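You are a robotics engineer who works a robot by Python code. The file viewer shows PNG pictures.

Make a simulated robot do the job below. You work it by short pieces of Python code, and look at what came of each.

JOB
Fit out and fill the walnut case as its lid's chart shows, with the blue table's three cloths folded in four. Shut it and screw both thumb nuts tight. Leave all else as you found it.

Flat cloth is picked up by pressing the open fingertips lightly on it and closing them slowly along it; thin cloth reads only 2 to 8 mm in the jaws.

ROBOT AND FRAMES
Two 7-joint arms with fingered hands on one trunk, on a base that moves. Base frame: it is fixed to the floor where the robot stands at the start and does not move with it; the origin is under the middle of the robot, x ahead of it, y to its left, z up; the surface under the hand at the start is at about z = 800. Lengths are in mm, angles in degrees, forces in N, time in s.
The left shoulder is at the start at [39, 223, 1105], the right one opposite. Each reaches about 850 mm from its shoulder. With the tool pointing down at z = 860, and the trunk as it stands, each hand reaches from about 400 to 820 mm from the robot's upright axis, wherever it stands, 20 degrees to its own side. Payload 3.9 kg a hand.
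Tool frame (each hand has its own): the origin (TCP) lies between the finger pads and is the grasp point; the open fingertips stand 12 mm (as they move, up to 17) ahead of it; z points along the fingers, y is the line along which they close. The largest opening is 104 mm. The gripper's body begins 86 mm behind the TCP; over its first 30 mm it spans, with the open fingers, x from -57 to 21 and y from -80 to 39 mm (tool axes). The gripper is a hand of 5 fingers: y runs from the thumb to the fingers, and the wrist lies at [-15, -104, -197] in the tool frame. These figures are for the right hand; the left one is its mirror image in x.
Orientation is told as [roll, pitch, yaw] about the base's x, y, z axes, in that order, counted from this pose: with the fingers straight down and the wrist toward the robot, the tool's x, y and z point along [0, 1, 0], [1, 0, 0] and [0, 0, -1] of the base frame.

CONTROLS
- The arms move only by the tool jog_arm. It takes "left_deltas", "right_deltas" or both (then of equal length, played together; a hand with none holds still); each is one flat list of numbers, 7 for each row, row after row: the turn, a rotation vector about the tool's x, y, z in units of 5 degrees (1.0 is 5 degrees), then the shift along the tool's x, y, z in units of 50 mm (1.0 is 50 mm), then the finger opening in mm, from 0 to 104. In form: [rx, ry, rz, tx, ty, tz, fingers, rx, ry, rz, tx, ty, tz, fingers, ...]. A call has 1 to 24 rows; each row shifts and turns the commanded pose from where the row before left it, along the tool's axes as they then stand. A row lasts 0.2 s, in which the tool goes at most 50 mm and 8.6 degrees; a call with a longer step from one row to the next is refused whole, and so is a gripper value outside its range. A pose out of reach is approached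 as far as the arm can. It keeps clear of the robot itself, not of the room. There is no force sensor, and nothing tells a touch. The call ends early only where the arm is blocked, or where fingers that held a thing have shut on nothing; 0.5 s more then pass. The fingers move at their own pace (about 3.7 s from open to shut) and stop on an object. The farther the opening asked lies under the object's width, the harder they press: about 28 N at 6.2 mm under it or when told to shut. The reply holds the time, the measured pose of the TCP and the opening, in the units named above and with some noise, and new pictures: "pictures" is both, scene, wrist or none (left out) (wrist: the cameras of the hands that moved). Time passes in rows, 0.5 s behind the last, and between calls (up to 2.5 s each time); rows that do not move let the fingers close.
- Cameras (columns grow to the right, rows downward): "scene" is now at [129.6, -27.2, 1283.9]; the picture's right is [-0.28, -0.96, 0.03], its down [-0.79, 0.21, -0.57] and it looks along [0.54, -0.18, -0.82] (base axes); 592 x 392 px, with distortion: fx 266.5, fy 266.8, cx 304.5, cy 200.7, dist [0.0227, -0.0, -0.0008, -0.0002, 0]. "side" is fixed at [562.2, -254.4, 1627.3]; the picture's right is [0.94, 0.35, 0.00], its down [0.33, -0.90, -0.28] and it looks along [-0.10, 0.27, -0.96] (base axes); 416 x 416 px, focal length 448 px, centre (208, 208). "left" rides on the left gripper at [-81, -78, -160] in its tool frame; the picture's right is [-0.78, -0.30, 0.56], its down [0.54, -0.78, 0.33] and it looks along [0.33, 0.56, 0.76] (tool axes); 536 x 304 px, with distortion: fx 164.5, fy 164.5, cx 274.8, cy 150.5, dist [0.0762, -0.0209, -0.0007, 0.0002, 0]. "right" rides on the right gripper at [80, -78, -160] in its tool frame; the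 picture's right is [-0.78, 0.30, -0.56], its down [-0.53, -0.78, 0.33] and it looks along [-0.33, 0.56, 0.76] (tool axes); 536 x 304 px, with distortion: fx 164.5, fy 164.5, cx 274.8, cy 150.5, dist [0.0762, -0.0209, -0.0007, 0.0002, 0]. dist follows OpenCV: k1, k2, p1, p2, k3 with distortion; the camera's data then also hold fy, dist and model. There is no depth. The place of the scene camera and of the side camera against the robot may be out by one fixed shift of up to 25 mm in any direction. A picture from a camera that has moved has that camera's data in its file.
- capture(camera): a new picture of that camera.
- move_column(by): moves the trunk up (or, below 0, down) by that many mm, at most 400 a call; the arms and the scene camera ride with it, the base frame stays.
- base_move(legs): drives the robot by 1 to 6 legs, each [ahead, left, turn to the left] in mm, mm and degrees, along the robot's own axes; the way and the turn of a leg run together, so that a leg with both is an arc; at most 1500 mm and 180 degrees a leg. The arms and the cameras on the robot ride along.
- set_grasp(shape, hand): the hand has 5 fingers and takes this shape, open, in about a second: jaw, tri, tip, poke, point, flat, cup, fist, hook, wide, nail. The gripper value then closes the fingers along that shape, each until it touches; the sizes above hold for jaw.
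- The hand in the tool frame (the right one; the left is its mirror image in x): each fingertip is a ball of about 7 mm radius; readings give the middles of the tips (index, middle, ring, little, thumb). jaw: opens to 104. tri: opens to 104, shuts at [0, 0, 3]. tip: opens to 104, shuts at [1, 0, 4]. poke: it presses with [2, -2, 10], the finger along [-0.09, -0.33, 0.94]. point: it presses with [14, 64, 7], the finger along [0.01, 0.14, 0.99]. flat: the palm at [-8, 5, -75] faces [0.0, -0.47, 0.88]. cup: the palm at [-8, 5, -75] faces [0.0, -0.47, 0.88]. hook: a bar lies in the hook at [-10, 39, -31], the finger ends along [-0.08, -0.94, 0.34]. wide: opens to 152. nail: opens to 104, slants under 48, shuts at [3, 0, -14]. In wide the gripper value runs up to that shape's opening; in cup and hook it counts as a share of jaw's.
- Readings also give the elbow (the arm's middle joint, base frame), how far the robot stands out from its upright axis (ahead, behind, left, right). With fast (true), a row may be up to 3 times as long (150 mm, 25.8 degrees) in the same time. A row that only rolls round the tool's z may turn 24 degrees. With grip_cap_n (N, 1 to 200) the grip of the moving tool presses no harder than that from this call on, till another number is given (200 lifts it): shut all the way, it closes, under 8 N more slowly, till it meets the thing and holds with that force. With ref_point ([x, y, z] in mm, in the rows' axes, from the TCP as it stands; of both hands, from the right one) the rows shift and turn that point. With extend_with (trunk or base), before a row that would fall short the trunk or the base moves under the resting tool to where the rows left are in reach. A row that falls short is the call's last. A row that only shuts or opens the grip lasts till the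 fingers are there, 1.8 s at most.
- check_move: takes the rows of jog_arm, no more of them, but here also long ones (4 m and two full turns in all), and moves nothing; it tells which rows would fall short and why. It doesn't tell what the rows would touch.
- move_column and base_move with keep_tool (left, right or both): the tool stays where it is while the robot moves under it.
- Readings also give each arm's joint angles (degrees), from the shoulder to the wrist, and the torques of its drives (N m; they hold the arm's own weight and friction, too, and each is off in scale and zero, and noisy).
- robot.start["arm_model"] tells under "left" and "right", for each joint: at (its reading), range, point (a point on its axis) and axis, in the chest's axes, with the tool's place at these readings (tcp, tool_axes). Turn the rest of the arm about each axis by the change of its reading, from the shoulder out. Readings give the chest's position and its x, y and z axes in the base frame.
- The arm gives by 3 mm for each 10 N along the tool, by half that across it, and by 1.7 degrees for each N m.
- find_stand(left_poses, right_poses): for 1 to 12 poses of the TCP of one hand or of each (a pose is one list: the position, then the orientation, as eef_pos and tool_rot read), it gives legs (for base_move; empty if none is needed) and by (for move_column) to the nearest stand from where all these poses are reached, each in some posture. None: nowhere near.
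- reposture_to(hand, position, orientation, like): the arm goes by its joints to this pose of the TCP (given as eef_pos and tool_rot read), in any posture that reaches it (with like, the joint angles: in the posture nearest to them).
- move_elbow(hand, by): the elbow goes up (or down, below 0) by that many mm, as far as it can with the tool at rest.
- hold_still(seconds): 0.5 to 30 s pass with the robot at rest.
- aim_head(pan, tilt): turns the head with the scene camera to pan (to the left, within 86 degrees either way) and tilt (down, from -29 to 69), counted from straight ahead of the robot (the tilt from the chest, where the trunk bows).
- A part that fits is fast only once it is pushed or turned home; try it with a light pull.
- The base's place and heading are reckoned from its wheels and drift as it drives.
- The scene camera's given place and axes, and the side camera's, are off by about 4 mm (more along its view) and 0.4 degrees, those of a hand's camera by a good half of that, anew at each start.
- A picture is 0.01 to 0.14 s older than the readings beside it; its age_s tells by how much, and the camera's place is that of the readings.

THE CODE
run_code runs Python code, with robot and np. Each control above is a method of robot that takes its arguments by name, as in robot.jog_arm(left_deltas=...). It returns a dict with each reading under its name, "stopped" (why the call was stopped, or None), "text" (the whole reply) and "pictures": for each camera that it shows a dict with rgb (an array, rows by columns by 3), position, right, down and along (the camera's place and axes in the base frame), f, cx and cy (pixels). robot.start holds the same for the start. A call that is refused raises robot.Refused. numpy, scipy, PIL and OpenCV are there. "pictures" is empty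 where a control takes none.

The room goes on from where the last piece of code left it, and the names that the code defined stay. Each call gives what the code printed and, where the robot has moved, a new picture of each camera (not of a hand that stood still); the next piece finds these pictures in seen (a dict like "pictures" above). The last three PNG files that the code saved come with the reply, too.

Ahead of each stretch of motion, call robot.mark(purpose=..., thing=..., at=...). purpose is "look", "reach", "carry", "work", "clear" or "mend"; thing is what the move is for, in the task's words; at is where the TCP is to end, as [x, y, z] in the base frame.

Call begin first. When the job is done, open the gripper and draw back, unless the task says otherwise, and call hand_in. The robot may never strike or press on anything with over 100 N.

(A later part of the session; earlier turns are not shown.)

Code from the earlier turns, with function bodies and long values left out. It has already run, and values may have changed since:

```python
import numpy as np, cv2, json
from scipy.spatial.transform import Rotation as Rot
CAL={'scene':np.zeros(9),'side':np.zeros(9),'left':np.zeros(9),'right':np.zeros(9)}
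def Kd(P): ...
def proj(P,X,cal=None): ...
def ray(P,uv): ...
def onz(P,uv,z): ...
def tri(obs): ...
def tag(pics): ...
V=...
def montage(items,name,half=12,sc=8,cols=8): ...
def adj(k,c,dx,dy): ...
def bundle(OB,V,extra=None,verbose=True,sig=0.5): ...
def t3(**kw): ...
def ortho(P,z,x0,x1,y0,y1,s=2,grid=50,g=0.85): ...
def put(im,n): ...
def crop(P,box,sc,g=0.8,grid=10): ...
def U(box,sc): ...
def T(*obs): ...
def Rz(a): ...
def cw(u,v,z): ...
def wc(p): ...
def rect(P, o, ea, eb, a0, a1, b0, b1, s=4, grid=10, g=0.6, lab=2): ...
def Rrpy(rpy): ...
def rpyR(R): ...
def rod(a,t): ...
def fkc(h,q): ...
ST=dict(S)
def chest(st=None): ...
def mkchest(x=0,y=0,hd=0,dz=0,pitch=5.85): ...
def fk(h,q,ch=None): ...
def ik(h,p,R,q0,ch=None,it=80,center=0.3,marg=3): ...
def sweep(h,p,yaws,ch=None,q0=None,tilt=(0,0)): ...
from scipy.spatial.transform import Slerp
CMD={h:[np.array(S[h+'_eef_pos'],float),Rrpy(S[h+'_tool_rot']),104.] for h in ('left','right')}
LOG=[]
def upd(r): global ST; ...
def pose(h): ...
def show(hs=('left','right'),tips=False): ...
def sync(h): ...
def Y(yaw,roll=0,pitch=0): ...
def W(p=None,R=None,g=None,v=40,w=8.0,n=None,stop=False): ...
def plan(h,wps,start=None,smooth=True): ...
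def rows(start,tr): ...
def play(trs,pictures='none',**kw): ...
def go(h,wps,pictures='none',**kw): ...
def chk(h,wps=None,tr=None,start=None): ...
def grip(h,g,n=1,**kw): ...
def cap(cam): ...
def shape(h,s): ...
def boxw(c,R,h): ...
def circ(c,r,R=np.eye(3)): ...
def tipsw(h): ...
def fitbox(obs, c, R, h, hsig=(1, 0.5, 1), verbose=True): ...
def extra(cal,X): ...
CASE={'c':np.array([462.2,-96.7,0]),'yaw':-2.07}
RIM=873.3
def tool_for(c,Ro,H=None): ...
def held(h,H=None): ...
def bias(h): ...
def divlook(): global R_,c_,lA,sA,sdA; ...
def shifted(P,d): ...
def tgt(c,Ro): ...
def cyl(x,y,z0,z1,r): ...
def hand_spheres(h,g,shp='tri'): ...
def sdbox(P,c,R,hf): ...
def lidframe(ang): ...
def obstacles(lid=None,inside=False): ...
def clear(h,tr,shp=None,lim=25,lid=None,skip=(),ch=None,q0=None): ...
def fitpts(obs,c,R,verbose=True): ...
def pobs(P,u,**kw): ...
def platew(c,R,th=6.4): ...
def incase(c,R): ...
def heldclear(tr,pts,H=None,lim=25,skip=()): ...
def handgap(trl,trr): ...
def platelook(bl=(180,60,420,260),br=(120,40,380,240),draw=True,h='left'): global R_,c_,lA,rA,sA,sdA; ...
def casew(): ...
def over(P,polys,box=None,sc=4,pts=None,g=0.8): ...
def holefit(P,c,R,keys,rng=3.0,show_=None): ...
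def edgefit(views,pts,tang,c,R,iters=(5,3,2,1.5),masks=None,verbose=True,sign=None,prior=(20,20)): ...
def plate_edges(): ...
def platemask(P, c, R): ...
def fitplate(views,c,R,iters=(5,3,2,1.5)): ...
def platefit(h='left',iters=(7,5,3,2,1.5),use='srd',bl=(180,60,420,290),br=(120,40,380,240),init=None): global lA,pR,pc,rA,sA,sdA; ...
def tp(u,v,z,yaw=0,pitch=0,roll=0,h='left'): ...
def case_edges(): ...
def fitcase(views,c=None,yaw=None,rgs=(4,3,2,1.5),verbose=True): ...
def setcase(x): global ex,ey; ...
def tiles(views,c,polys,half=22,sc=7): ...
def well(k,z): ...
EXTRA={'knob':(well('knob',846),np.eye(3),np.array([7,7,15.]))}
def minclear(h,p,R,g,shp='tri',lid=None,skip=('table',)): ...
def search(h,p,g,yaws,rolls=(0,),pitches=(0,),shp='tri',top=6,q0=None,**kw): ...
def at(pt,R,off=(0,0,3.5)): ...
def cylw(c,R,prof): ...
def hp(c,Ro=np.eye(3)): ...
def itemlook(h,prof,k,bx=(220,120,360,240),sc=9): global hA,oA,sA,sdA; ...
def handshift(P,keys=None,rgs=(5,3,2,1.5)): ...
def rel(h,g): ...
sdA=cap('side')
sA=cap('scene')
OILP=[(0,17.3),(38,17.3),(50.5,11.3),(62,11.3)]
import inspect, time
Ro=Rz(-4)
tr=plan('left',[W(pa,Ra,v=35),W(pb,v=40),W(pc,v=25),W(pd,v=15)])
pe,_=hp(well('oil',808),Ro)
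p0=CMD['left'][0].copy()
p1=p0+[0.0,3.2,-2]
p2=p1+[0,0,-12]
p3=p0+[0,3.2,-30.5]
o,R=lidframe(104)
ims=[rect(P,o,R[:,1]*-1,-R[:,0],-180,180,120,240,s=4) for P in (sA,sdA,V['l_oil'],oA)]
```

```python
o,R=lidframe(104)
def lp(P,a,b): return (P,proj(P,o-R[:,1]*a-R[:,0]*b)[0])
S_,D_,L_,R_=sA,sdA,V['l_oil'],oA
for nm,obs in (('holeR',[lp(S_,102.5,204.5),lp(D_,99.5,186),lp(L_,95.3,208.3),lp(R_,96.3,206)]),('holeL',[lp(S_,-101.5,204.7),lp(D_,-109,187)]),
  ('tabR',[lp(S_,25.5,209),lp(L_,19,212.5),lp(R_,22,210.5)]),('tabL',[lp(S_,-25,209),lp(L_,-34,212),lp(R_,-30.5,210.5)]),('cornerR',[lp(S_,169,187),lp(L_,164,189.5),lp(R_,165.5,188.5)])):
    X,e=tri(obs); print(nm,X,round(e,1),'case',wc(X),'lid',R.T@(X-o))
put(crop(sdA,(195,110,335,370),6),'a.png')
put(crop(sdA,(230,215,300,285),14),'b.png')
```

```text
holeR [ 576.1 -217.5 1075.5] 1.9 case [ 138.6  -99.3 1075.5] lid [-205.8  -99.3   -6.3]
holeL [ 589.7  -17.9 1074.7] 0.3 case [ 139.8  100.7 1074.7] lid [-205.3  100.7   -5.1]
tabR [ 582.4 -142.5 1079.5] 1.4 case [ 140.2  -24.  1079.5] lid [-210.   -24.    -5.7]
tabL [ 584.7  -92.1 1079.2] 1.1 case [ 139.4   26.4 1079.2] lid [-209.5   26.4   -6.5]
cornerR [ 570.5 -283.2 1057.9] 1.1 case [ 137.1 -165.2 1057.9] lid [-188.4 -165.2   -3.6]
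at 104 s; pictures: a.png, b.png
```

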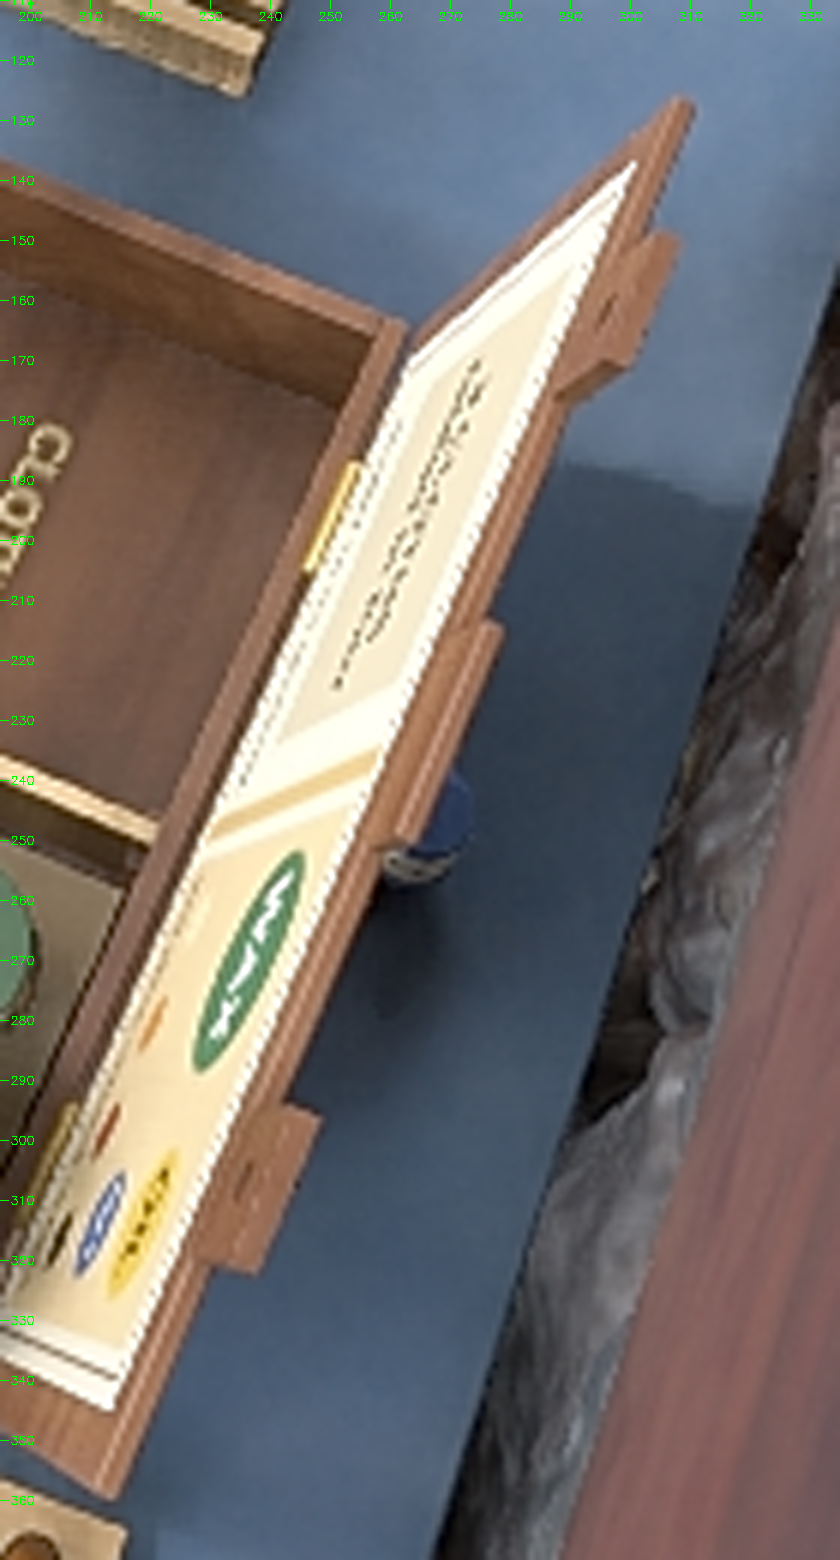

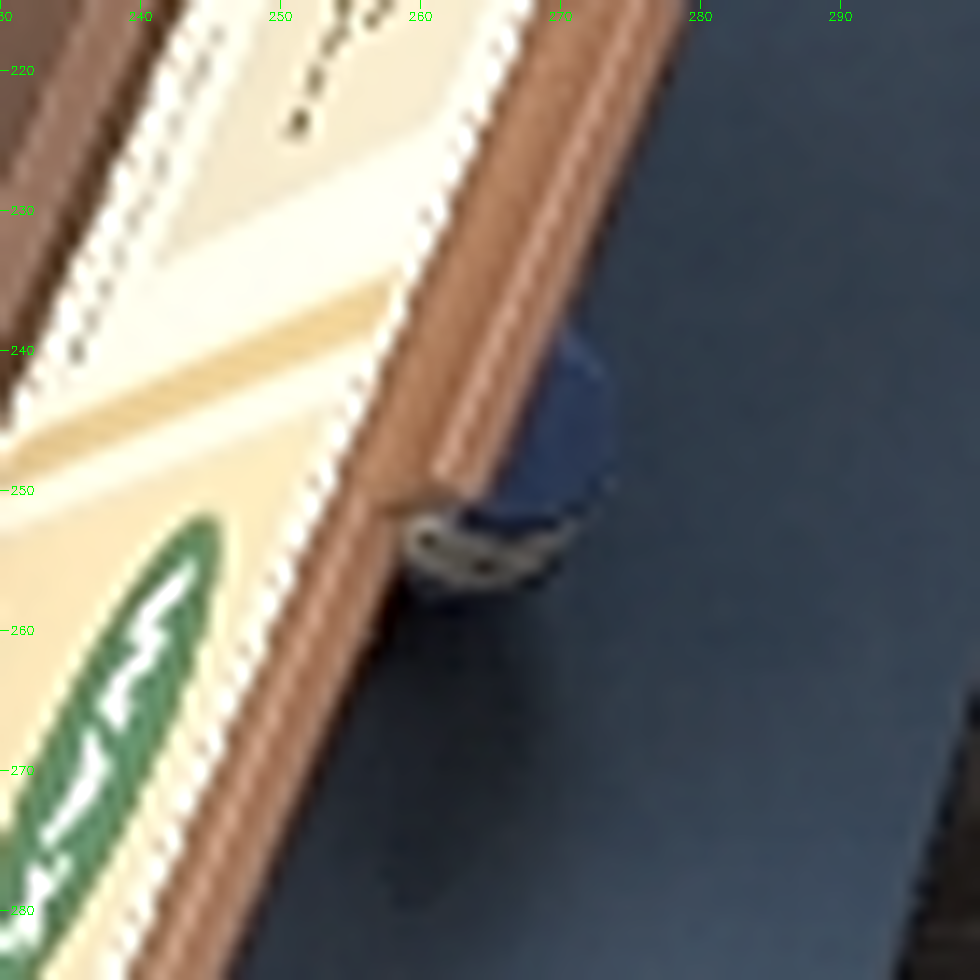

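```python
def lidframe(ang):
    R=Rz(CASE['yaw'])@Rot.from_euler('y',ang,degrees=True).as_matrix(); return cw(94.5,0,RIM+0.7),R
LIDA=102.5
EXTRA['oil']=(well('oil',826),np.eye(3),np.array([16,16,20.])); EXTRA['oilcap']=(well('oil',857),np.eye(3),np.array([10.5,10.5,12.]))
EXTRA['drack']=(np.array([420,158,808.]),np.eye(3),np.array([55,22,10.]))
EXTRA['crayons']=(np.array([500,-318,833.]),np.eye(3),np.array([75,12,34.]))
def lidpose(ang,out=0,r=155,al=8,dep=17):
    o,R=lidframe(ang); Rt=R@np.array([[1,0,0],[0,0,1],[0,-1,0]],float).T@Rot.from_euler('x',al,degrees=True).as_matrix()
    return at(o+R@np.array([-r,165-dep+out,3.5]),Rt),Rt
for al in (-10,0,10):
  q=np.array(ST['left_joint angles'])
  for ang in (102.5,80,60,45):
    p,R=lidpose(ang,al=al); q,e,m=ik('left',p,R,q); J=fk('left',q)[2]
    print(al,ang,p,np.round(rpyR(R)),round(e),round(m),np.round(q),'elbow',np.round(J[3]),'wrist',np.round(J[5]))
F0=np.array([606,-95,845.])
for lid in (60,50,45):
    print(lid); search('right',F0,45,range(30,100,10),rolls=(-10,0,10),pitches=(-10,0,10),lid=lid,top=4)
```

```text
-10 102.5 [ 584.    33.3 1024.7] [-88.  12.   7.] 0 41 [ 64.  44. -59. 103.  60. -21. 108.] elbow [255. 436. 984.] wrist [ 458.  218. 1040.]
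-10 80 [ 523.7   37.  1027.1] [-92. -10.   7.] 0 31 [ 44.  44. -46. 113.  32.  -8. 109.] elbow [202. 439. 923.] wrist [402. 221. 989.]
-10 60 [ 472.8   40.2 1009.7] [-96. -29.   8.] 0 30 [ 28.  40. -38. 114.  17.  10. 100.] elbow [153. 424. 875.] wrist [373. 223. 928.]
-10 45 [440.3  42.2 985.6] [-100.  -44.   10.] 0 35 [ 22.  37. -36. 109.   9.  28.  91.] elbow [128. 410. 853.] wrist [365. 223. 878.]
0 102.5 [ 584.6   33.3 1024.6] [-90.  12.  -4.] 0 50 [ 65.  43. -59.  94. 107. -22.  62.] elbow [263. 430. 987.] wrist [ 492.  237. 1033.]
0 80 [ 524.3   37.  1027.3] [-90. -10.  -4.] 0 38 [ 45.  42. -42. 106. 112. -17.  30.] elbow [212. 429. 921.] wrist [437. 240. 994.]
0 60 [ 473.4   40.2 1010. ] [-90. -30.  -4.] 0 35 [ 25.  29. -21. 109. 120. -29.  -7.] elbow [151. 372. 837.] wrist [403. 242. 945.]
0 45 [440.8  42.3 986.1] [-90. -45.  -4.] 0 37 [ 16.  19. -12. 107. 125. -44. -32.] elbow [114. 322. 803.] wrist [390. 243. 902.]
10 102.5 [ 585.2   33.2 1024.4] [-92.  12. -14.] 0 41 [ 62.  36. -50.  84. 123. -38.  41.] elbow [273. 402. 966.] wrist [ 528.  250. 1025.]
10 80 [ 524.9   37.  1027.4] [-88. -10. -14.] 0 39 [ 48.  38. -39.  97. 125. -33.  17.] elbow [229. 413. 920.] wrist [ 473.  253. 1001.]
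10 60 [ 473.9   40.1 1010.3] [-84. -29. -15.] 0 36 [ 33.  33. -26. 103. 128. -37. -10.] elbow [183. 394. 868.] wrist [435. 255. 963.]
10 45 [441.2  42.2 986.5] [-80. -44. -18.] 0 34 [ 24.  28. -19. 104. 130. -46. -30.] elbow [150. 367. 834.] wrist [417. 257. 927.]
60
(80, 0, 0, [(6.4, 'wall', 'curled'), (14.4, 'lid', 'cam'), (27.8, 'beam', 'wrist')]) ik 95 3
(70, 0, 0, [(4.2, 'wall', 'curled'), (4.4, 'lid', 'cam'), (28.9, 'lugs', 'cam')]) ik 84 3
(80, 0, 10, [(3.9, 'wall', 'palm'), (12.0, 'beam', 'wrist'), (23.5, 'lid', 'cam')]) ik 111 3
(30, 10, 0, [(3.4, 'wall', 'finger'), (14.1, 'lid', 'cam'), (28.8, 'back', 'thumb')]) ik 62 3
50
(90, -10, 10, [(18.0, 'wall', 'curled'), (22.3, 'lid', 'cam'), (27.9, 'beam', 'wrist')]) ik 98 3
(90, -10, 0, [(15.7, 'lid', 'cam'), (18.0, 'wall', 'curled'), (38.3, 'beam', 'wrist')]) ik 85 3
(80, -10, 10, [(12.8, 'wall', 'curled'), (15.1, 'lid', 'cam'), (37.0, 'beam', 'wrist')]) ik 93 3
(70, -10, 10, [(8.9, 'wall', 'curled'), (10.6, 'lid', 'cam'), (32.5, 'lugs', 'cam')]) ik 90 3
45
(90, -10, 0, [(18.0, 'wall', 'curled'), (26.0, 'lid', 'cam'), (38.3, 'beam', 'wrist')]) ik 85 3
(90, -10, 10, [(18.0, 'wall', 'curled'), (27.9, 'beam', 'wrist'), (30.0, 'lid', 'finger')]) ik 98 3
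(90, -10, -10, [(15.0, 'lid', 'cam'), (18.0, 'wall', 'curled'), (41.9, 'back', 'finger')]) ik 81 3
(80, -10, 0, [(14.2, 'wall', 'curled'), (15.9, 'lid', 'cam'), (44.3, 'back', 'thumb')]) ik 76 3
at 104 s; pictures: none, as the robot has not moved
```

```python
print(robot.start['arm_model']['right'])
seedsR=[np.array(ST['right_joint angles']),np.array([60,60,-60,80,100,-60,20.]),np.array([80,50,-70,80,60,-60,60.]),np.array([90,90,-90,60,90,-60,0.]),np.array([40,100,0,70,130,-60,-40.])]
def bestik(h,p,R,seeds=None,ch=None):
    out=[ik(h,p,R,s,ch) for s in (seeds or seedsR)]
    return sorted(out,key=lambda o:(o[1]>1,-o[2] if o[1]<=1 else o[1]))[0]
t0=time.time()
for yaw in (0,30,45,60,75,90):
  for roll,pitch in ((0,0),(-10,0),(0,-12),(-15,-12),(-25,0)):
    R=Y(yaw,roll,pitch); q,e,m=bestik('right',F0,R)
    print(yaw,roll,pitch,round(e),round(m),np.round(q).astype(int),np.round(fk('right',q)[2][3]),minclear('right',F0,R,45,lid=45)[:2])
print(time.time()-t0)
```

```text
{'at': [-11.73, 122.78, 23.82, 135.01, 78.0, -52.46, 70.89], 'range': [[-66.0, 170.0], [-23.0, 147.0], [-147.0, 147.0], [2.0, 144.0], [-164.0, 164.0], [-115.0, 115.0], [-172.0, 172.0]], 'point': [[38.8, -152.7, 0.6], [38.8, -222.2, 0.7], [49.5, -304.8, 52.9], [93.9, -493.2, 177.6], [167.6, -429.5, 160.9], [291.9, -275.5, 105.1], [329.3, -275.5, 64.7]], 'axis': [[-0.0001, -1.0, 0.0007], [-0.9793, 0.0002, 0.2023], [0.1095, -0.8403, 0.5309], [-0.2399, 0.496, 0.8346], [0.6045, 0.749, -0.2714], [0.6931, -0.3267, 0.6425], [0.6796, -0.0008, -0.7336]], 'slides': [False, False, False, False, False, False, False], 'tcp': [415.8, -260.7, -80.6], 'tool_axes': [[-0.0001, 1.0, -0.0011], [0.9949, 0.0002, 0.1013], [0.1013, -0.0011, -0.9949]]}
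0 0 0 0 46 [ 89  28 -91  88  50 -69  68] [ 335. -362. 1068.] [(4.4, 'wall', 'finger'), (10.3, 'lid', 'thumb')]
0 -10 0 0 37 [ 89  23 -92  85  46 -78  65] [ 347. -335. 1069.] [(4.4, 'wall', 'finger'), (9.5, 'lid', 'thumb')]
0 0 -12 0 47 [ 86  31 -93  97  33 -68  80] [ 326. -377. 1056.] [(-14.7, 'lid', 'wrist'), (-2.6, 'lugs', 'wrist')]
0 -15 -12 0 33 [ 87  23 -95  92  30 -82  75] [ 345. -334. 1057.] [(-18.5, 'lid', 'wrist'), (-5.4, 'lugs', 'wrist')]
0 -25 0 0 30 [  94   14 -102   80   47  -85   64] [ 361. -287. 1093.] [(4.4, 'wall', 'finger'), (6.8, 'lid', 'thumb')]
30 0 0 0 56 [ 89  33 -91  85  68 -51  29] [ 323. -386. 1070.] [(6.8, 'wall', 'finger'), (16.3, 'lid', 'thumb')]
30 -10 0 0 54 [ 90  31 -92  88  56 -57  34] [ 329. -375. 1072.] [(7.5, 'lid', 'cam'), (10.4, 'wall', 'finger')]
30 0 -12 0 51 [ 56  29 -47  93  42 -62  16] [ 273. -371.  926.] [(-4.2, 'lid', 'cam'), (13.3, 'back', 'thumb')]
30 -15 -12 0 46 [ 74  34 -77  98  31 -60  38] [ 303. -391. 1003.] [(-24.1, 'lid', 'cam'), (0.1, 'lugs', 'wrist')]
30 -25 0 0 47 [ 89  26 -95  91  41 -68  39] [ 340. -352. 1070.] [(-29.3, 'lid', 'cam'), (12.7, 'back', 'thumb')]
45 0 0 0 56 [ 89  33 -90  80  83 -48   3] [ 323. -386. 1069.] [(5.8, 'wall', 'curled'), (22.8, 'lid', 'thumb')]
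45 -10 0 0 55 [ 83  32 -82  86  64 -55   9] [ 320. -384. 1044.] [(2.2, 'lid', 'cam'), (11.4, 'wall', 'curled')]
45 0 -12 0 57 [ 70  37 -67  87  69 -46   0] [ 289. -407.  995.] [(-1.5, 'lid', 'cam'), (12.4, 'wall', 'curled')]
45 -15 -12 0 48 [ 56  30 -50  96  40 -60   1] [ 272. -375.  929.] [(-20.3, 'lid', 'cam'), (12.1, 'back', 'thumb')]
45 -25 0 0 51 [ 79  31 -80  93  42 -63  15] [ 320. -375. 1023.] [(-19.0, 'lid', 'cam'), (15.2, 'back', 'thumb')]
60 0 0 0 54 [ 88  31 -88  72  98 -52 -24] [ 327. -377. 1064.] [(3.7, 'wall', 'curled'), (31.4, 'lid', 'thumb')]
60 -10 0 0 56 [ 89  33 -91  81  84 -47 -14] [ 322. -388. 1071.] [(3.6, 'lid', 'cam'), (10.6, 'wall', 'curled')]
60 0 -12 0 59 [ 76  36 -73  78  95 -46 -30] [ 301. -403. 1016.] [(8.0, 'lid', 'cam'), (8.3, 'wall', 'curled')]
60 -15 -12 0 54 [ 60  33 -52  90  61 -53 -21] [ 276. -391.  949.] [(-24.7, 'lid', 'cam'), (20.2, 'wall', 'curled')]
60 -25 0 0 52 [ 76  34 -76  92  53 -55  -6] [ 308. -390. 1015.] [(-16.8, 'lid', 'cam'), (20.4, 'back', 'thumb')]
75 0 0 0 50 [ 87  27 -86  63 110 -59 -48] [ 336. -359. 1062.] [(5.1, 'wall', 'curled'), (33.4, 'beam', 'wrist')]
75 -10 0 0 55 [ 88  32 -88  75  99 -50 -42] [ 325. -381. 1066.] [(11.8, 'lid', 'cam'), (12.8, 'wall', 'curled')]
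75 0 -12 0 54 [ 75  31 -67  66 106 -59 -54] [ 314. -376. 1008.] [(7.5, 'wall', 'curled'), (23.7, 'lid', 'cam')]
75 -15 -12 0 61 [ 77  38 -77  82  96 -41 -46] [ 297. -412. 1023.] [(-23.1, 'lid', 'cam'), (20.1, 'wall', 'curled')]
75 -25 0 0 56 [ 74  35 -71  88  68 -52 -33] [ 302. -396. 1007.] [(-22.8, 'lid', 'cam'), (26.4, 'wall', 'curled')]
90 0 0 0 45 [ 88  22 -86  51 117 -70 -68] [ 348. -329. 1063.] [(-4.0, 'wall', 'wrist'), (18.9, 'beam', 'wrist')]
90 -10 0 0 52 [ 87  29 -87  66 111 -59 -65] [ 333. -365. 1063.] [(18.0, 'wall', 'curled'), (26.0, 'lid', 'cam')]
90 0 -12 0 40 [ 77  23 -64  50 112 -75 -73] [ 334. -337. 1014.] [(-4.0, 'wall', 'wrist'), (41.0, 'lid', 'finger')]
90 -15 -12 0 56 [ 74  33 -69  70 108 -56 -71] [ 307. -389. 1007.] [(-3.9, 'lid', 'cam'), (22.4, 'wall', 'curled')]
90 -25 0 0 59 [ 81  36 -81  82  93 -48 -59] [ 309. -400. 1038.] [(-23.4, 'lid', 'cam'), (26.8, 'back', 'finger')]
1.0951087474822998
at 104 s; pictures: none, as the robot has not moved
```

```python
print(chk('right',[W([560,-300,1000],Y(70,-8),45),W([600,-110,930],Y(80,-8)),W(F0)]))
print(chk('right',[W([562,-318,930],Y(30),45),W([562,-318,860])]))
print(chk('right',[W([440,-318,930],Y(30),45),W([440,-318,860]),W([440,-318,940]),W([394,-145,930]),W([394,-145,860])]))
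pL,RL=CMD['left'][0].copy(),CMD['left'][1]
st=[pL+[0,0,-1.5],RL,28.]
p1,R1=lidpose(LIDA,out=45,al=5); p2,R2=lidpose(LIDA,al=5)
Rm=Slerp([0,1],Rot.from_matrix([RL,R1]))
trL=plan('left',[W(pL+[-2,0,30],v=16),W([462,-200,945],v=35),W([455,-40,985],Rm(0.4).as_matrix(),36,v=45),W([520,85,1015],Rm(0.85).as_matrix(),40,v=45),W(p1,R1,v=30),W(p2,v=20)],start=st)
print(len(trL)); clear('left',trL); handgap(trL,[CMD['right']]); print(chk('left',tr=trL))
```

```text
right hand would fall short: row 17, 18, 19, 20 (row 17: joint 1, 2 at its end (1 is at the shoulder); short by 11.0 mm and 1.0 degrees; another posture of the arm reaches the last pose; with extend_with the robot looks for a place from which the rows are in reach)
right fingertips at the last pose, as now bent (base frame): [[609.0, -37.0, 842.0], [626.0, -38.0, 843.0], [642.0, -41.0, 850.0], [654.0, -45.0, 871.0], [595.0, -153.0, 844.0]]
every row is in reach
right fingertips at the last pose, as now bent (base frame): [[607.0, -283.0, 858.0], [618.0, -297.0, 857.0], [626.0, -312.0, 861.0], [632.0, -326.0, 880.0], [510.0, -347.0, 859.0]]
right hand would fall short: row 19, 20, 21 (row 19: the arm would meet the other arm; short by 34.0 mm and 0.0 degrees; the last pose is in reach with the trunk moved by 50.0 mm; with extend_with the robot looks for a place from which the rows are in reach)
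right fingertips at the last pose, as now bent (base frame): [[439.0, -111.0, 857.0], [450.0, -124.0, 857.0], [458.0, -139.0, 861.0], [464.0, -153.0, 880.0], [342.0, -174.0, 858.0]]
20
ik err 0.0 margin 10 end q [ 63.  40. -55.  89. 118. -29.  49.] {'lid': (5.1, 'finger', 0), 'wall': (18.6, 'finger', 17), 'crate': (23.5, 'elbow', 17), 'back': (6.5, 'finger', 0), 'rwall': (10.0, 'finger', 0), 'oil': (12.2, 'thumb', 0), 'oilcap': (0.1, 'finger', 0)}
hands (29, 'palm', 'finger', 1)
every row is in reach
left fingertips at the last pose, as now bent (base frame): [[599.0, 28.0, 1031.0], [595.0, 28.0, 1013.0], [582.0, 99.0, 1001.0], [580.0, 105.0, 989.0], [567.0, 33.0, 1029.0]]
at 104 s; pictures: scene, side
```

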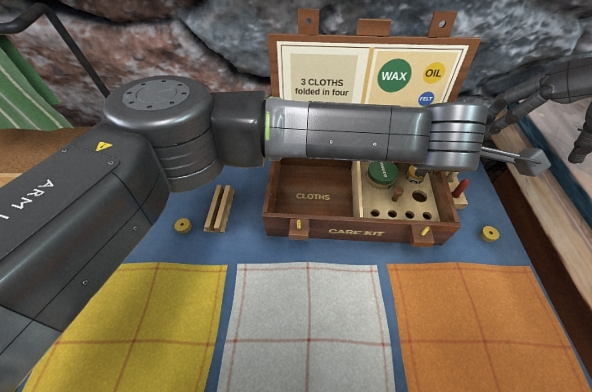

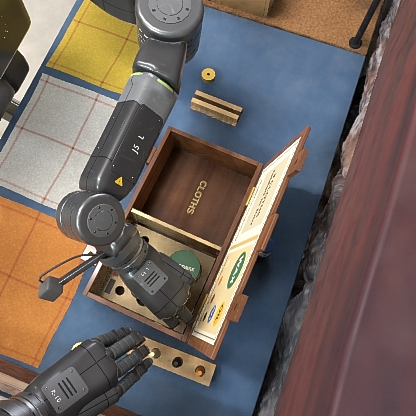

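```python
go('left',[W(pL+[0,0,-1.5],v=5)])
robot.mark(purpose='clear',thing='oil bottle',at=[float(x) for x in pL+[-2,0,30]])
play({'left':rel('left',28)}); show('left')
play({'left':trL[:4]})
robot.mark(purpose='reach',thing='lid of the walnut case',at=[float(x) for x in p2])
play({'left':trL[4:]}); show('left',True)
hA=cap('left'); sA=cap('scene'); sdA=cap('side')
o,R=lidframe(LIDA); print([R.T@(t-o) for t in tipsw('left')])
put(np.hstack([crop(sA,(350,130,470,230),6)]),'a.png')
```

```text
left t 106.6 [480.2, -236.6, 867.3] [0.1, -9.0, -21.9] gap 26.7 | cmd [ 482.2 -236.8  866. ] [ -0.  -9. -22.] 28 | q [87.9, -12.5, -92.6, 79.3, 37.9, -74.2, 77.6] elbow [351.0, 133.0, 1062.0]
left t 111.6 [583.3, 33.3, 1025.6] [-90.8, 12.4, -8.8] gap 39.0 | cmd [ 584.9   33.2 1024.5] [-91.1  12.5  -8.7] 40.0 | q [62.3, 39.2, -52.6, 89.7, 114.7, -30.6, 51.0] elbow [266.0, 418.0, 971.0]
   tips [[-8.9, 26.6, 3.6], [7.3, 26.6, 4.1], [24.5, -7.1, -54.6], [35.4, -7.8, -62.3], [0.5, -27.5, 3.1]] torques [15.79, 2.61, 6.37, 3.39, 0.33, 0.94, 0.02]
[array([-164.6,  145.4,   28.2]), array([-148.4,  145. ,   28.2]), array([-131.5,  206.6,   -0.2]), array([-120.7,  214.4,   -0.2]), array([-155.2,  150.8,  -25.6])]
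at 112 s; pictures: scene, left, side, a.png
```

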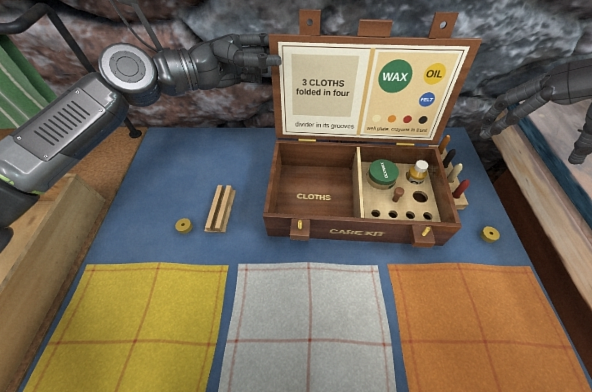

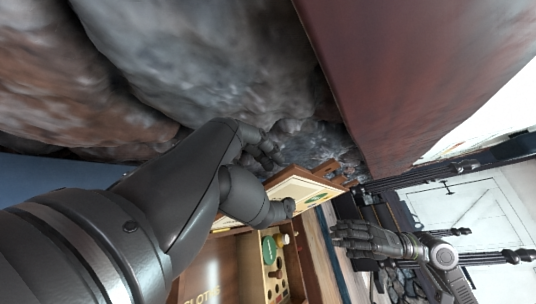

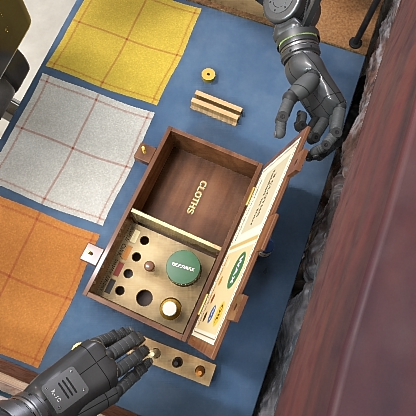

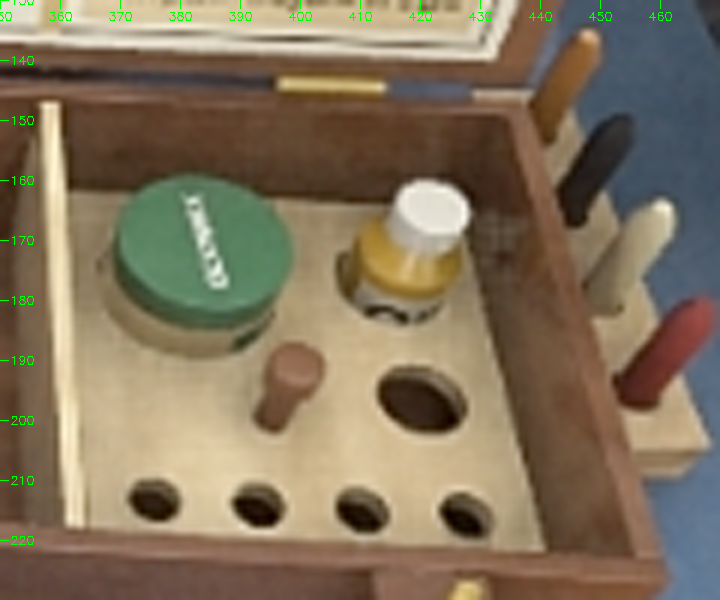

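```python
def lidpose(ang,out=0,r=155,al=5,dep=17,lag=0):
    o,R=lidframe(ang); _,R2=lidframe(ang+lag); Rt=R2@np.array([[1,0,0],[0,0,1],[0,-1,0]],float).T@Rot.from_euler('x',al,degrees=True).as_matrix()
    return at(o+R@np.array([-r,165-dep+out,3.5]),Rt),Rt
for dz in (0,80):
 for al in (5,15):
  for lag in (0,15,28):
    q=np.array(ST['left_joint angles']); ch=mkchest(dz=dz) if dz else None; out=[]
    for ang in (90,80,70,60,50,45):
        p,R=lidpose(ang,al=al,lag=min(lag,102.5-ang)); q,e,m=ik('left',p,R,q,ch); J=fk('left',q,ch)[2]; out.append(np.round(J[3]))
    print(dz,al,lag,out[-3:],np.round(J[5]))
V['s5']=sA; V['sd5']=sdA
o,R=lidframe(LIDA)
lidw=boxw(o+R@np.array([-94,0,3.5]),R,np.array([94,165,3.5]))
put(np.hstack([over(hA,lidw,(200,100,360,240),6,pts=tipsw('left')),over(sdA,lidw,(250,70,360,210),6,pts=tipsw('left'))]),'a.png')
put(ortho(sA,892,40,500,330,700,s=2),'b.png')
```

```text
0 5 0 [array([168., 385., 852.]), array([143., 360., 827.]), array([133., 347., 817.])] [403. 251. 914.]
0 5 15 [array([176., 430., 892.]), array([146., 403., 854.]), array([131., 387., 838.])] [386. 252. 930.]
0 5 28 [array([190., 462., 939.]), array([157., 443., 894.]), array([140., 428., 871.])] [375. 252. 946.]
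0 15 0 [array([198., 393., 875.]), array([177., 382., 855.]), array([167., 376., 845.])] [430. 261. 941.]
0 15 15 [array([200., 419., 898.]), array([177., 409., 874.]), array([165., 402., 862.])] [420. 261. 949.]
0 15 28 [array([204., 438., 921.]), array([180., 431., 896.]), array([168., 425., 883.])] [412. 262. 957.]
80 5 0 [array([139., 354., 901.]), array([119., 333., 886.]), array([111., 323., 880.])] [403. 251. 914.]
80 5 15 [array([144., 395., 925.]), array([116., 368., 900.]), array([104., 355., 891.])] [386. 252. 930.]
80 5 28 [array([159., 431., 960.]), array([124., 405., 925.]), array([108., 389., 910.])] [375. 252. 946.]
80 15 0 [array([175., 371., 925.]), array([154., 361., 910.]), array([145., 354., 903.])] [430. 261. 941.]
80 15 15 [array([176., 396., 942.]), array([153., 385., 923.]), array([142., 378., 914.])] [420. 261. 949.]
80 15 28 [array([181., 416., 960.]), array([156., 406., 939.]), array([144., 399., 928.])] [412. 262. 957.]
at 112 s; pictures: a.png, b.png
```

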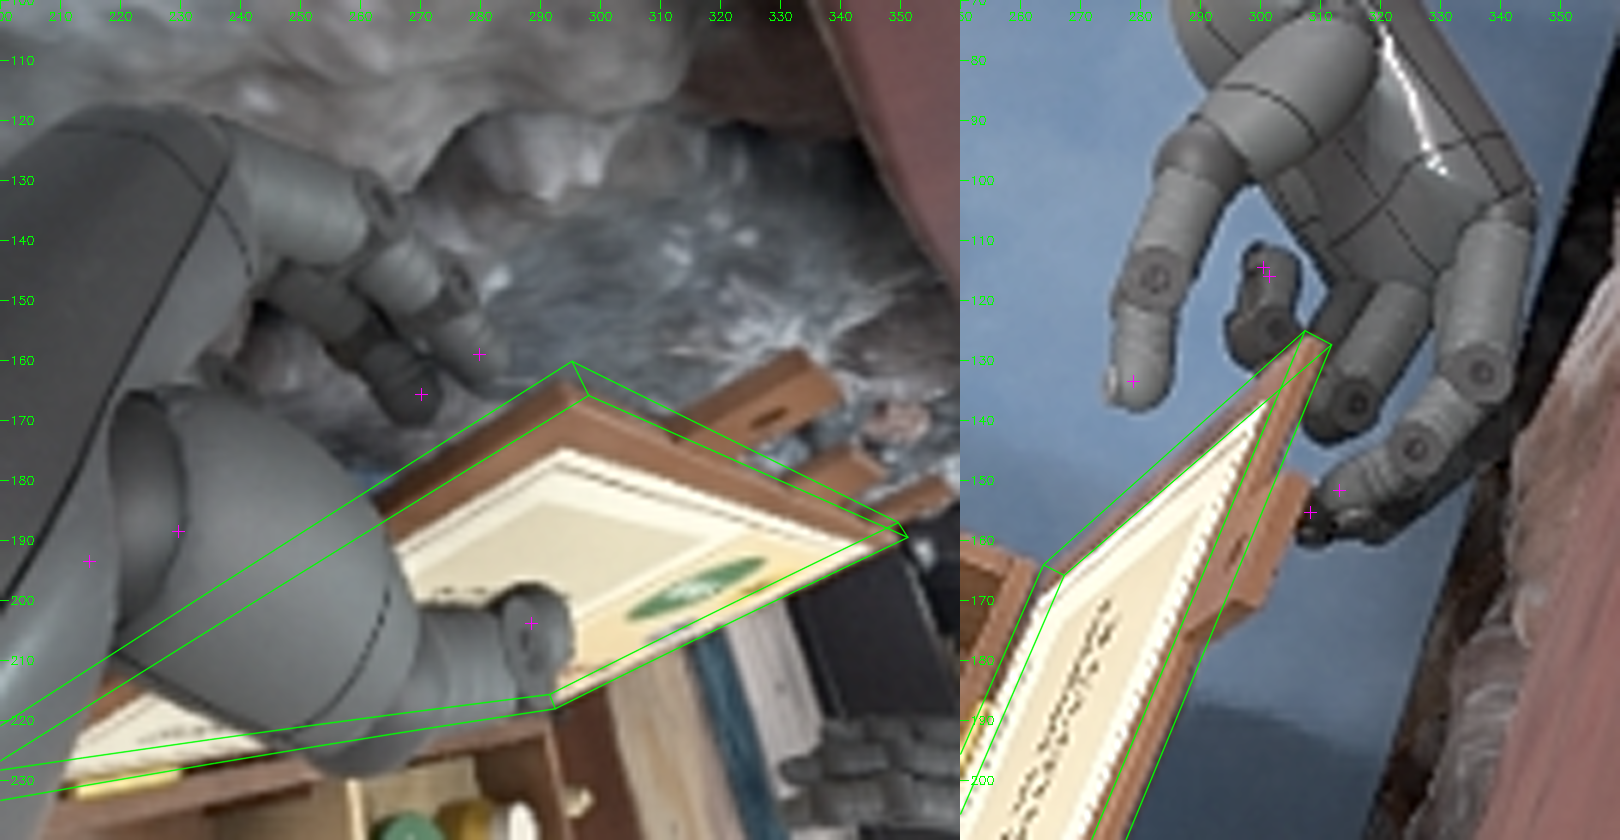

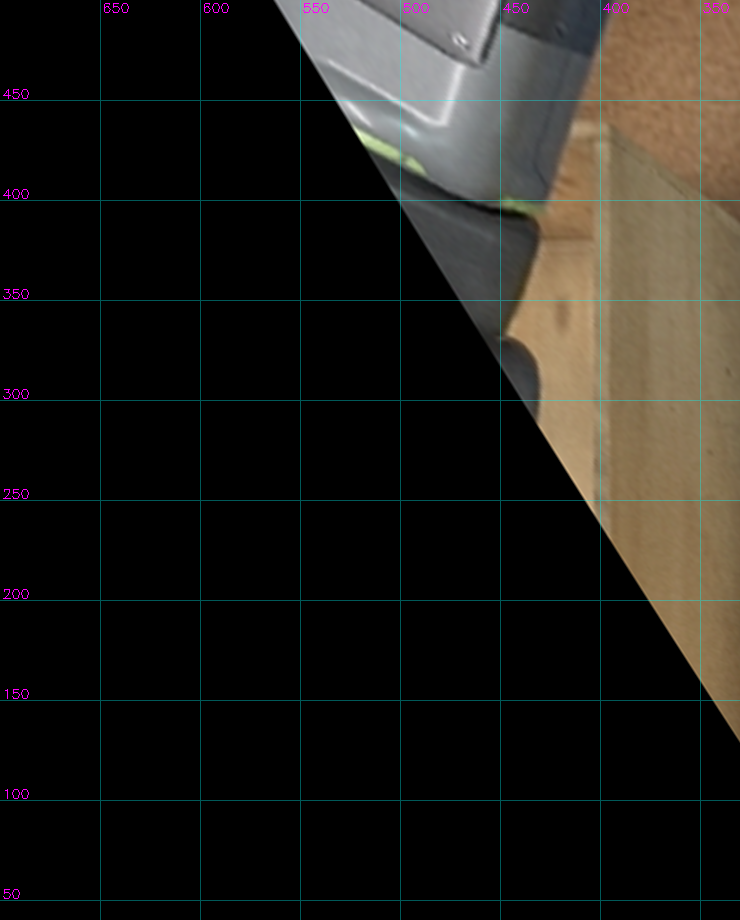

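```python
def selfmotion(h,q,dz,ch=None):
    q=np.array(q,float); p,R,J=fk(h,q,ch); z0=J[3][2]
    for it in range(400):
        Jm=[]; e0=fk(h,q,ch)
        for j in range(7):
            d=np.zeros(7); d[j]=0.01; p1,R1,J1=fk(h,q+d,ch); Jm.append(np.concatenate([(p1-e0[0])/100,Rot.from_matrix(R1@e0[1].T).as_rotvec(),[J1[3][2]-e0[2][3][2]]]))
        Jm=np.array(Jm).T; n=np.linalg.svd(Jm[:6])[2][-1]; n*=np.sign(Jm[6]@n)*np.sign(dz)
        q=ik(h,p,R,q+n*2,ch,center=0)[0]
        if (fk(h,q,ch)[2][3][2]-z0-dz)*np.sign(dz)>0: break
    return q
for up in (0,80,130):
  q0=selfmotion('left',ST['left_joint angles'],up) if up else np.array(ST['left_joint angles'])
  print(up,np.round(q0),np.round(fk('left',q0)[2][3]))
  for al,lag in ((5,0),(5,20),(12,20)):
    q=q0.copy(); out=[]
    for ang in np.arange(100,44,-5):
        p,R=lidpose(ang,al=al,lag=min(lag,102.5-ang)); q,e,m=ik('left',p,R,q,center=0); J=fk('left',q)[2]; out.append(np.round(J[3]))
    print('  ',al,lag,out[5],out[-2],out[-1],np.round(q),round(m))
print([l[:0] for l in LOG[-1:]]); print(LOG[-1])
```

```text
0 [ 62.  39. -53.  90. 115. -31.  51.] [266. 418. 971.]
   5 0 [207. 414. 898.] [143. 358. 826.] [133. 346. 817.] [ 20.  23. -15. 106. 127. -45. -31.] 37
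   5 20 [221. 455. 963.] [149. 418. 866.] [133. 402. 848.] [ 22.  34. -24. 112. 122. -30.  -4.] 32
   12 20 [229. 435. 944.] [169. 418. 877.] [156. 409. 863.] [ 28.  36. -26. 108. 126. -37.  -5.] 36
80 [ 82.  45. -84.  90. 159. -18.  20.] [ 278.  441. 1052.]
   5 0 [221. 451. 956.] [160. 416. 870.] [150. 407. 858.] [ 26.  36. -30. 106. 151. -35. -48.] 13
   5 20 [ 235.  474. 1028.] [167. 456. 914.] [152. 445. 893.] [ 30.  45. -38. 112. 149. -21. -26.] 15
   12 20 [ 244.  465. 1022.] [190. 463. 941.] [179. 459. 926.] [ 40.  49. -47. 108. 158. -26. -30.] 6
130 [ 84.  45. -85.  90. 161. -18.  18.] [ 278.  442. 1056.]
   5 0 [222. 451. 958.] [161. 418. 873.] [151. 409. 860.] [ 26.  36. -31. 106. 152. -35. -49.] 12
   5 20 [ 235.  475. 1030.] [168. 457. 915.] [153. 446. 895.] [ 30.  45. -38. 112. 151. -20. -27.] 13
   12 20 [ 244.  465. 1021.] [190. 463. 941.] [179. 459. 926.] [ 40.  49. -47. 108. 158. -26. -30.] 6
['']
t: 111.6
left_eef_pos: [583.3, 33.3, 1025.6]
left_tool_rot: [-90.8, 12.4, -8.8]
left_finger_gap: 39.0
left_shape: tri
left_fingertips: [[-8.9, 26.6, 3.6], [7.3, 26.6, 4.1], [24.5, -7.1, -54.6], [35.4, -7.8, -62.3], [0.5, -27.5, 3.1]]
left_joint angles: [62.3, 39.2, -52.6, 89.7, 114.7, -30.6, 51.0]
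left_joint torques: [15.79, 2.61, 6.37, 3.39, 0.33, 0.94, 0.02]
left_elbow: [266.0, 418.0, 971.0]
right_eef_pos: [429.3, -344.1, 975.8]
right_tool_rot: [0.2, -0.1, 59.8]
right_finger_gap: 103.1
right_shape: jaw
right_fingertips: [[5.7, 56.7, 3.3], [-10.3, 58.7, 4.3], [-28.3, 58.7, -0.4], [-43.1, 57.1, -19.4], [-0.3, -59.1, 1.7]]
right_joint angles: [-20.5, 106.8, 26.8, 104.4, 130.7, -58.1, -46.8]
right_joint torques: [7.88, 14.64, 8.71, -1.88, 0.61, 0.52, 0.0]
right_elbow: [100.0, -534.0, 1191.0]
left joints allow a turn about the tool's z of: [110.0, -110.0]
trunk travel left (down, up): [-225.0, 166.0]
robot x, y, heading: [-0.4, -2.1, 0.0]
stands out: [650.0, 400.0, 500.0, 610.0]
chest position: [0.3, -1.0, 1109.6]
chest axes: [[0.9949, 0.0001, -0.1009], [0.0, 1.0, 0.0009], [0.1009, -0.0009, 0.9949]]
head pan, tilt: [-0.1, 50.1]
at 112 s; pictures: none, as the robot has not moved
```

```python
RLID=CMD['left'][1].copy()
def cage(ang,slack=6,r=160,Rt=None):
    Rt=RLID if Rt is None else Rt
    o,R=lidframe(ang); n=Rt.T@R[:,2]
    for g in np.arange(13,70,0.5):
        tips=np.array([[-8.9,g/2+6.8,3.6],[7.3,g/2+6.8,4.1],[0.5,-g/2-7.5,3.1]]); d=tips@n
        free=d[:2].min()-d[2]-14-7
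        if free>=slack: break
    mid=(d[:2].min()+d[2])/2
    c=o+R@np.array([-r,165-17,3.5])
    return c-Rt@np.array([0,0,3.5])+R[:,2]*(3.5*n[2]-mid)-np.array([-1.6,0.1,1.1]),Rt,float(g)
trT=[cage(a) for a in np.arange(102.5,47,-2.5)]
print([(np.round(p).tolist(),g) for p,R,g in trT[::3]])
for c_ in (0,0.3):
    q=np.array(ST['left_joint angles']); out=[]
    for p,R,g in trT: q,e,m=ik('left',p,R,q,center=c_); J=fk('left',q)[2]; out.append(np.round(J[3]))
    print(out[::3],np.round(q),e,m)
for a,(p,R,g) in list(zip(np.arange(102.5,47,-2.5),trT))[::3]: print(a,minclear('left',p,R,g,lid=a)[:3])
```

```text
[([588.0, 33.0, 1028.0], 13.0), ([568.0, 34.0, 1032.0], 14.5), ([547.0, 36.0, 1033.0], 16.0), ([527.0, 37.0, 1031.0], 18.0), ([507.0, 38.0, 1027.0], 21.5), ([488.0, 39.0, 1020.0], 25.5), ([469.0, 40.0, 1011.0], 31.0), ([452.0, 42.0, 1000.0], 39.5)]
[array([269., 414., 971.]), array([259., 428., 975.]), array([248., 442., 980.]), array([237., 454., 983.]), array([225., 465., 987.]), array([213., 475., 989.]), array([201., 484., 991.]), array([190., 490., 991.])] [ 55.  58. -62. 120. 102. -12.  67.] 9.140155433873755e-07 24.09484049100638
[array([269., 414., 971.]), array([259., 428., 975.]), array([248., 442., 980.]), array([237., 454., 983.]), array([225., 465., 987.]), array([213., 475., 989.]), array([201., 484., 991.]), array([190., 490., 991.])] [ 55.  58. -62. 120. 102. -12.  67.] 0.00086033278205299 24.09505334111374
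102.5 [(0.2, 'lid', 'thumb'), (22.0, 'wall', 'finger'), (30.8, 'lugs', 'finger')]
95.0 [(0.5, 'lid', 'thumb'), (32.7, 'lugs', 'finger'), (41.8, 'wall', 'finger')]
87.5 [(0.4, 'lid', 'thumb'), (34.8, 'lugs', 'finger'), (61.9, 'wall', 'finger')]
80.0 [(0.4, 'lid', 'thumb'), (33.7, 'lugs', 'thumb'), (81.9, 'wall', 'finger')]
72.5 [(0.7, 'lid', 'thumb'), (32.5, 'lugs', 'thumb'), (95.9, 'lwall', 'curled')]
65.0 [(0.7, 'lid', 'thumb'), (31.3, 'lugs', 'thumb'), (89.5, 'lwall', 'curled')]
57.5 [(0.8, 'lid', 'thumb'), (30.1, 'lugs', 'thumb'), (80.6, 'lwall', 'curled')]
50.0 [(1.0, 'lid', 'thumb'), (29.1, 'lugs', 'thumb'), (69.7, 'lwall', 'curled')]
at 112 s; pictures: none, as the robot has not moved
```

```python
def cageW(a,v=20,**k):
    p,R,g=cage(a,slack=7); return W(p-lidframe(a)[1][:,2]*2,R,g,v=v,**k)
w0=cageW(100); w0['g']=17.
wps=[w0]+[cageW(a,v=14 if a>85 else 20) for a in (95,90,85,80,72.5,65,57.5,52,47.5)]
wps[1]['g']=16.; wps[2]['g']=16.5
trT=plan('left',wps); print(len(trT),[round(t[2]) for t in trT])
robot.mark(purpose='work',thing='lid of the walnut case (tilt it to reach the felt behind it)',at=[float(x) for x in trT[-1][0]])
play({'left':trT}); show('left')
hA=cap('left'); sA=cap('scene'); sdA=cap('side'); oA=cap('right')
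o,R=lidframe(47.5)
lidw=boxw(o+R@np.array([-94,0,3.5]),R,np.array([94,165,3.5]))
put(np.hstack([over(sA,lidw+casew(),(240,60,480,260),4,pts=tipsw('left')),over(sdA,lidw+casew(),(100,130,320,330),4,pts=tipsw('left'))]),'a.png')
put(tiles([sA,sdA,oA,hA],np.array([606,-95,830.]),cyl(606,-95,800,853,12.5),24,9),'b.png')
```

```text
15 [38, 34, 28, 23, 18, 16, 17, 18, 21, 24, 28, 33, 39, 43, 45]
left t 116.0 [443.3, 42.3, 995.1] [-91.2, 12.4, -8.8] gap 45.8 | cmd [445.3  42.  994.1] [-91.1  12.5  -8.7] 45.0 | q [54.8, 58.9, -62.3, 120.7, 102.3, -11.0, 66.8] elbow [184.0, 495.0, 992.0]
at 116 s; pictures: scene, left, side, a.png, b.png
```

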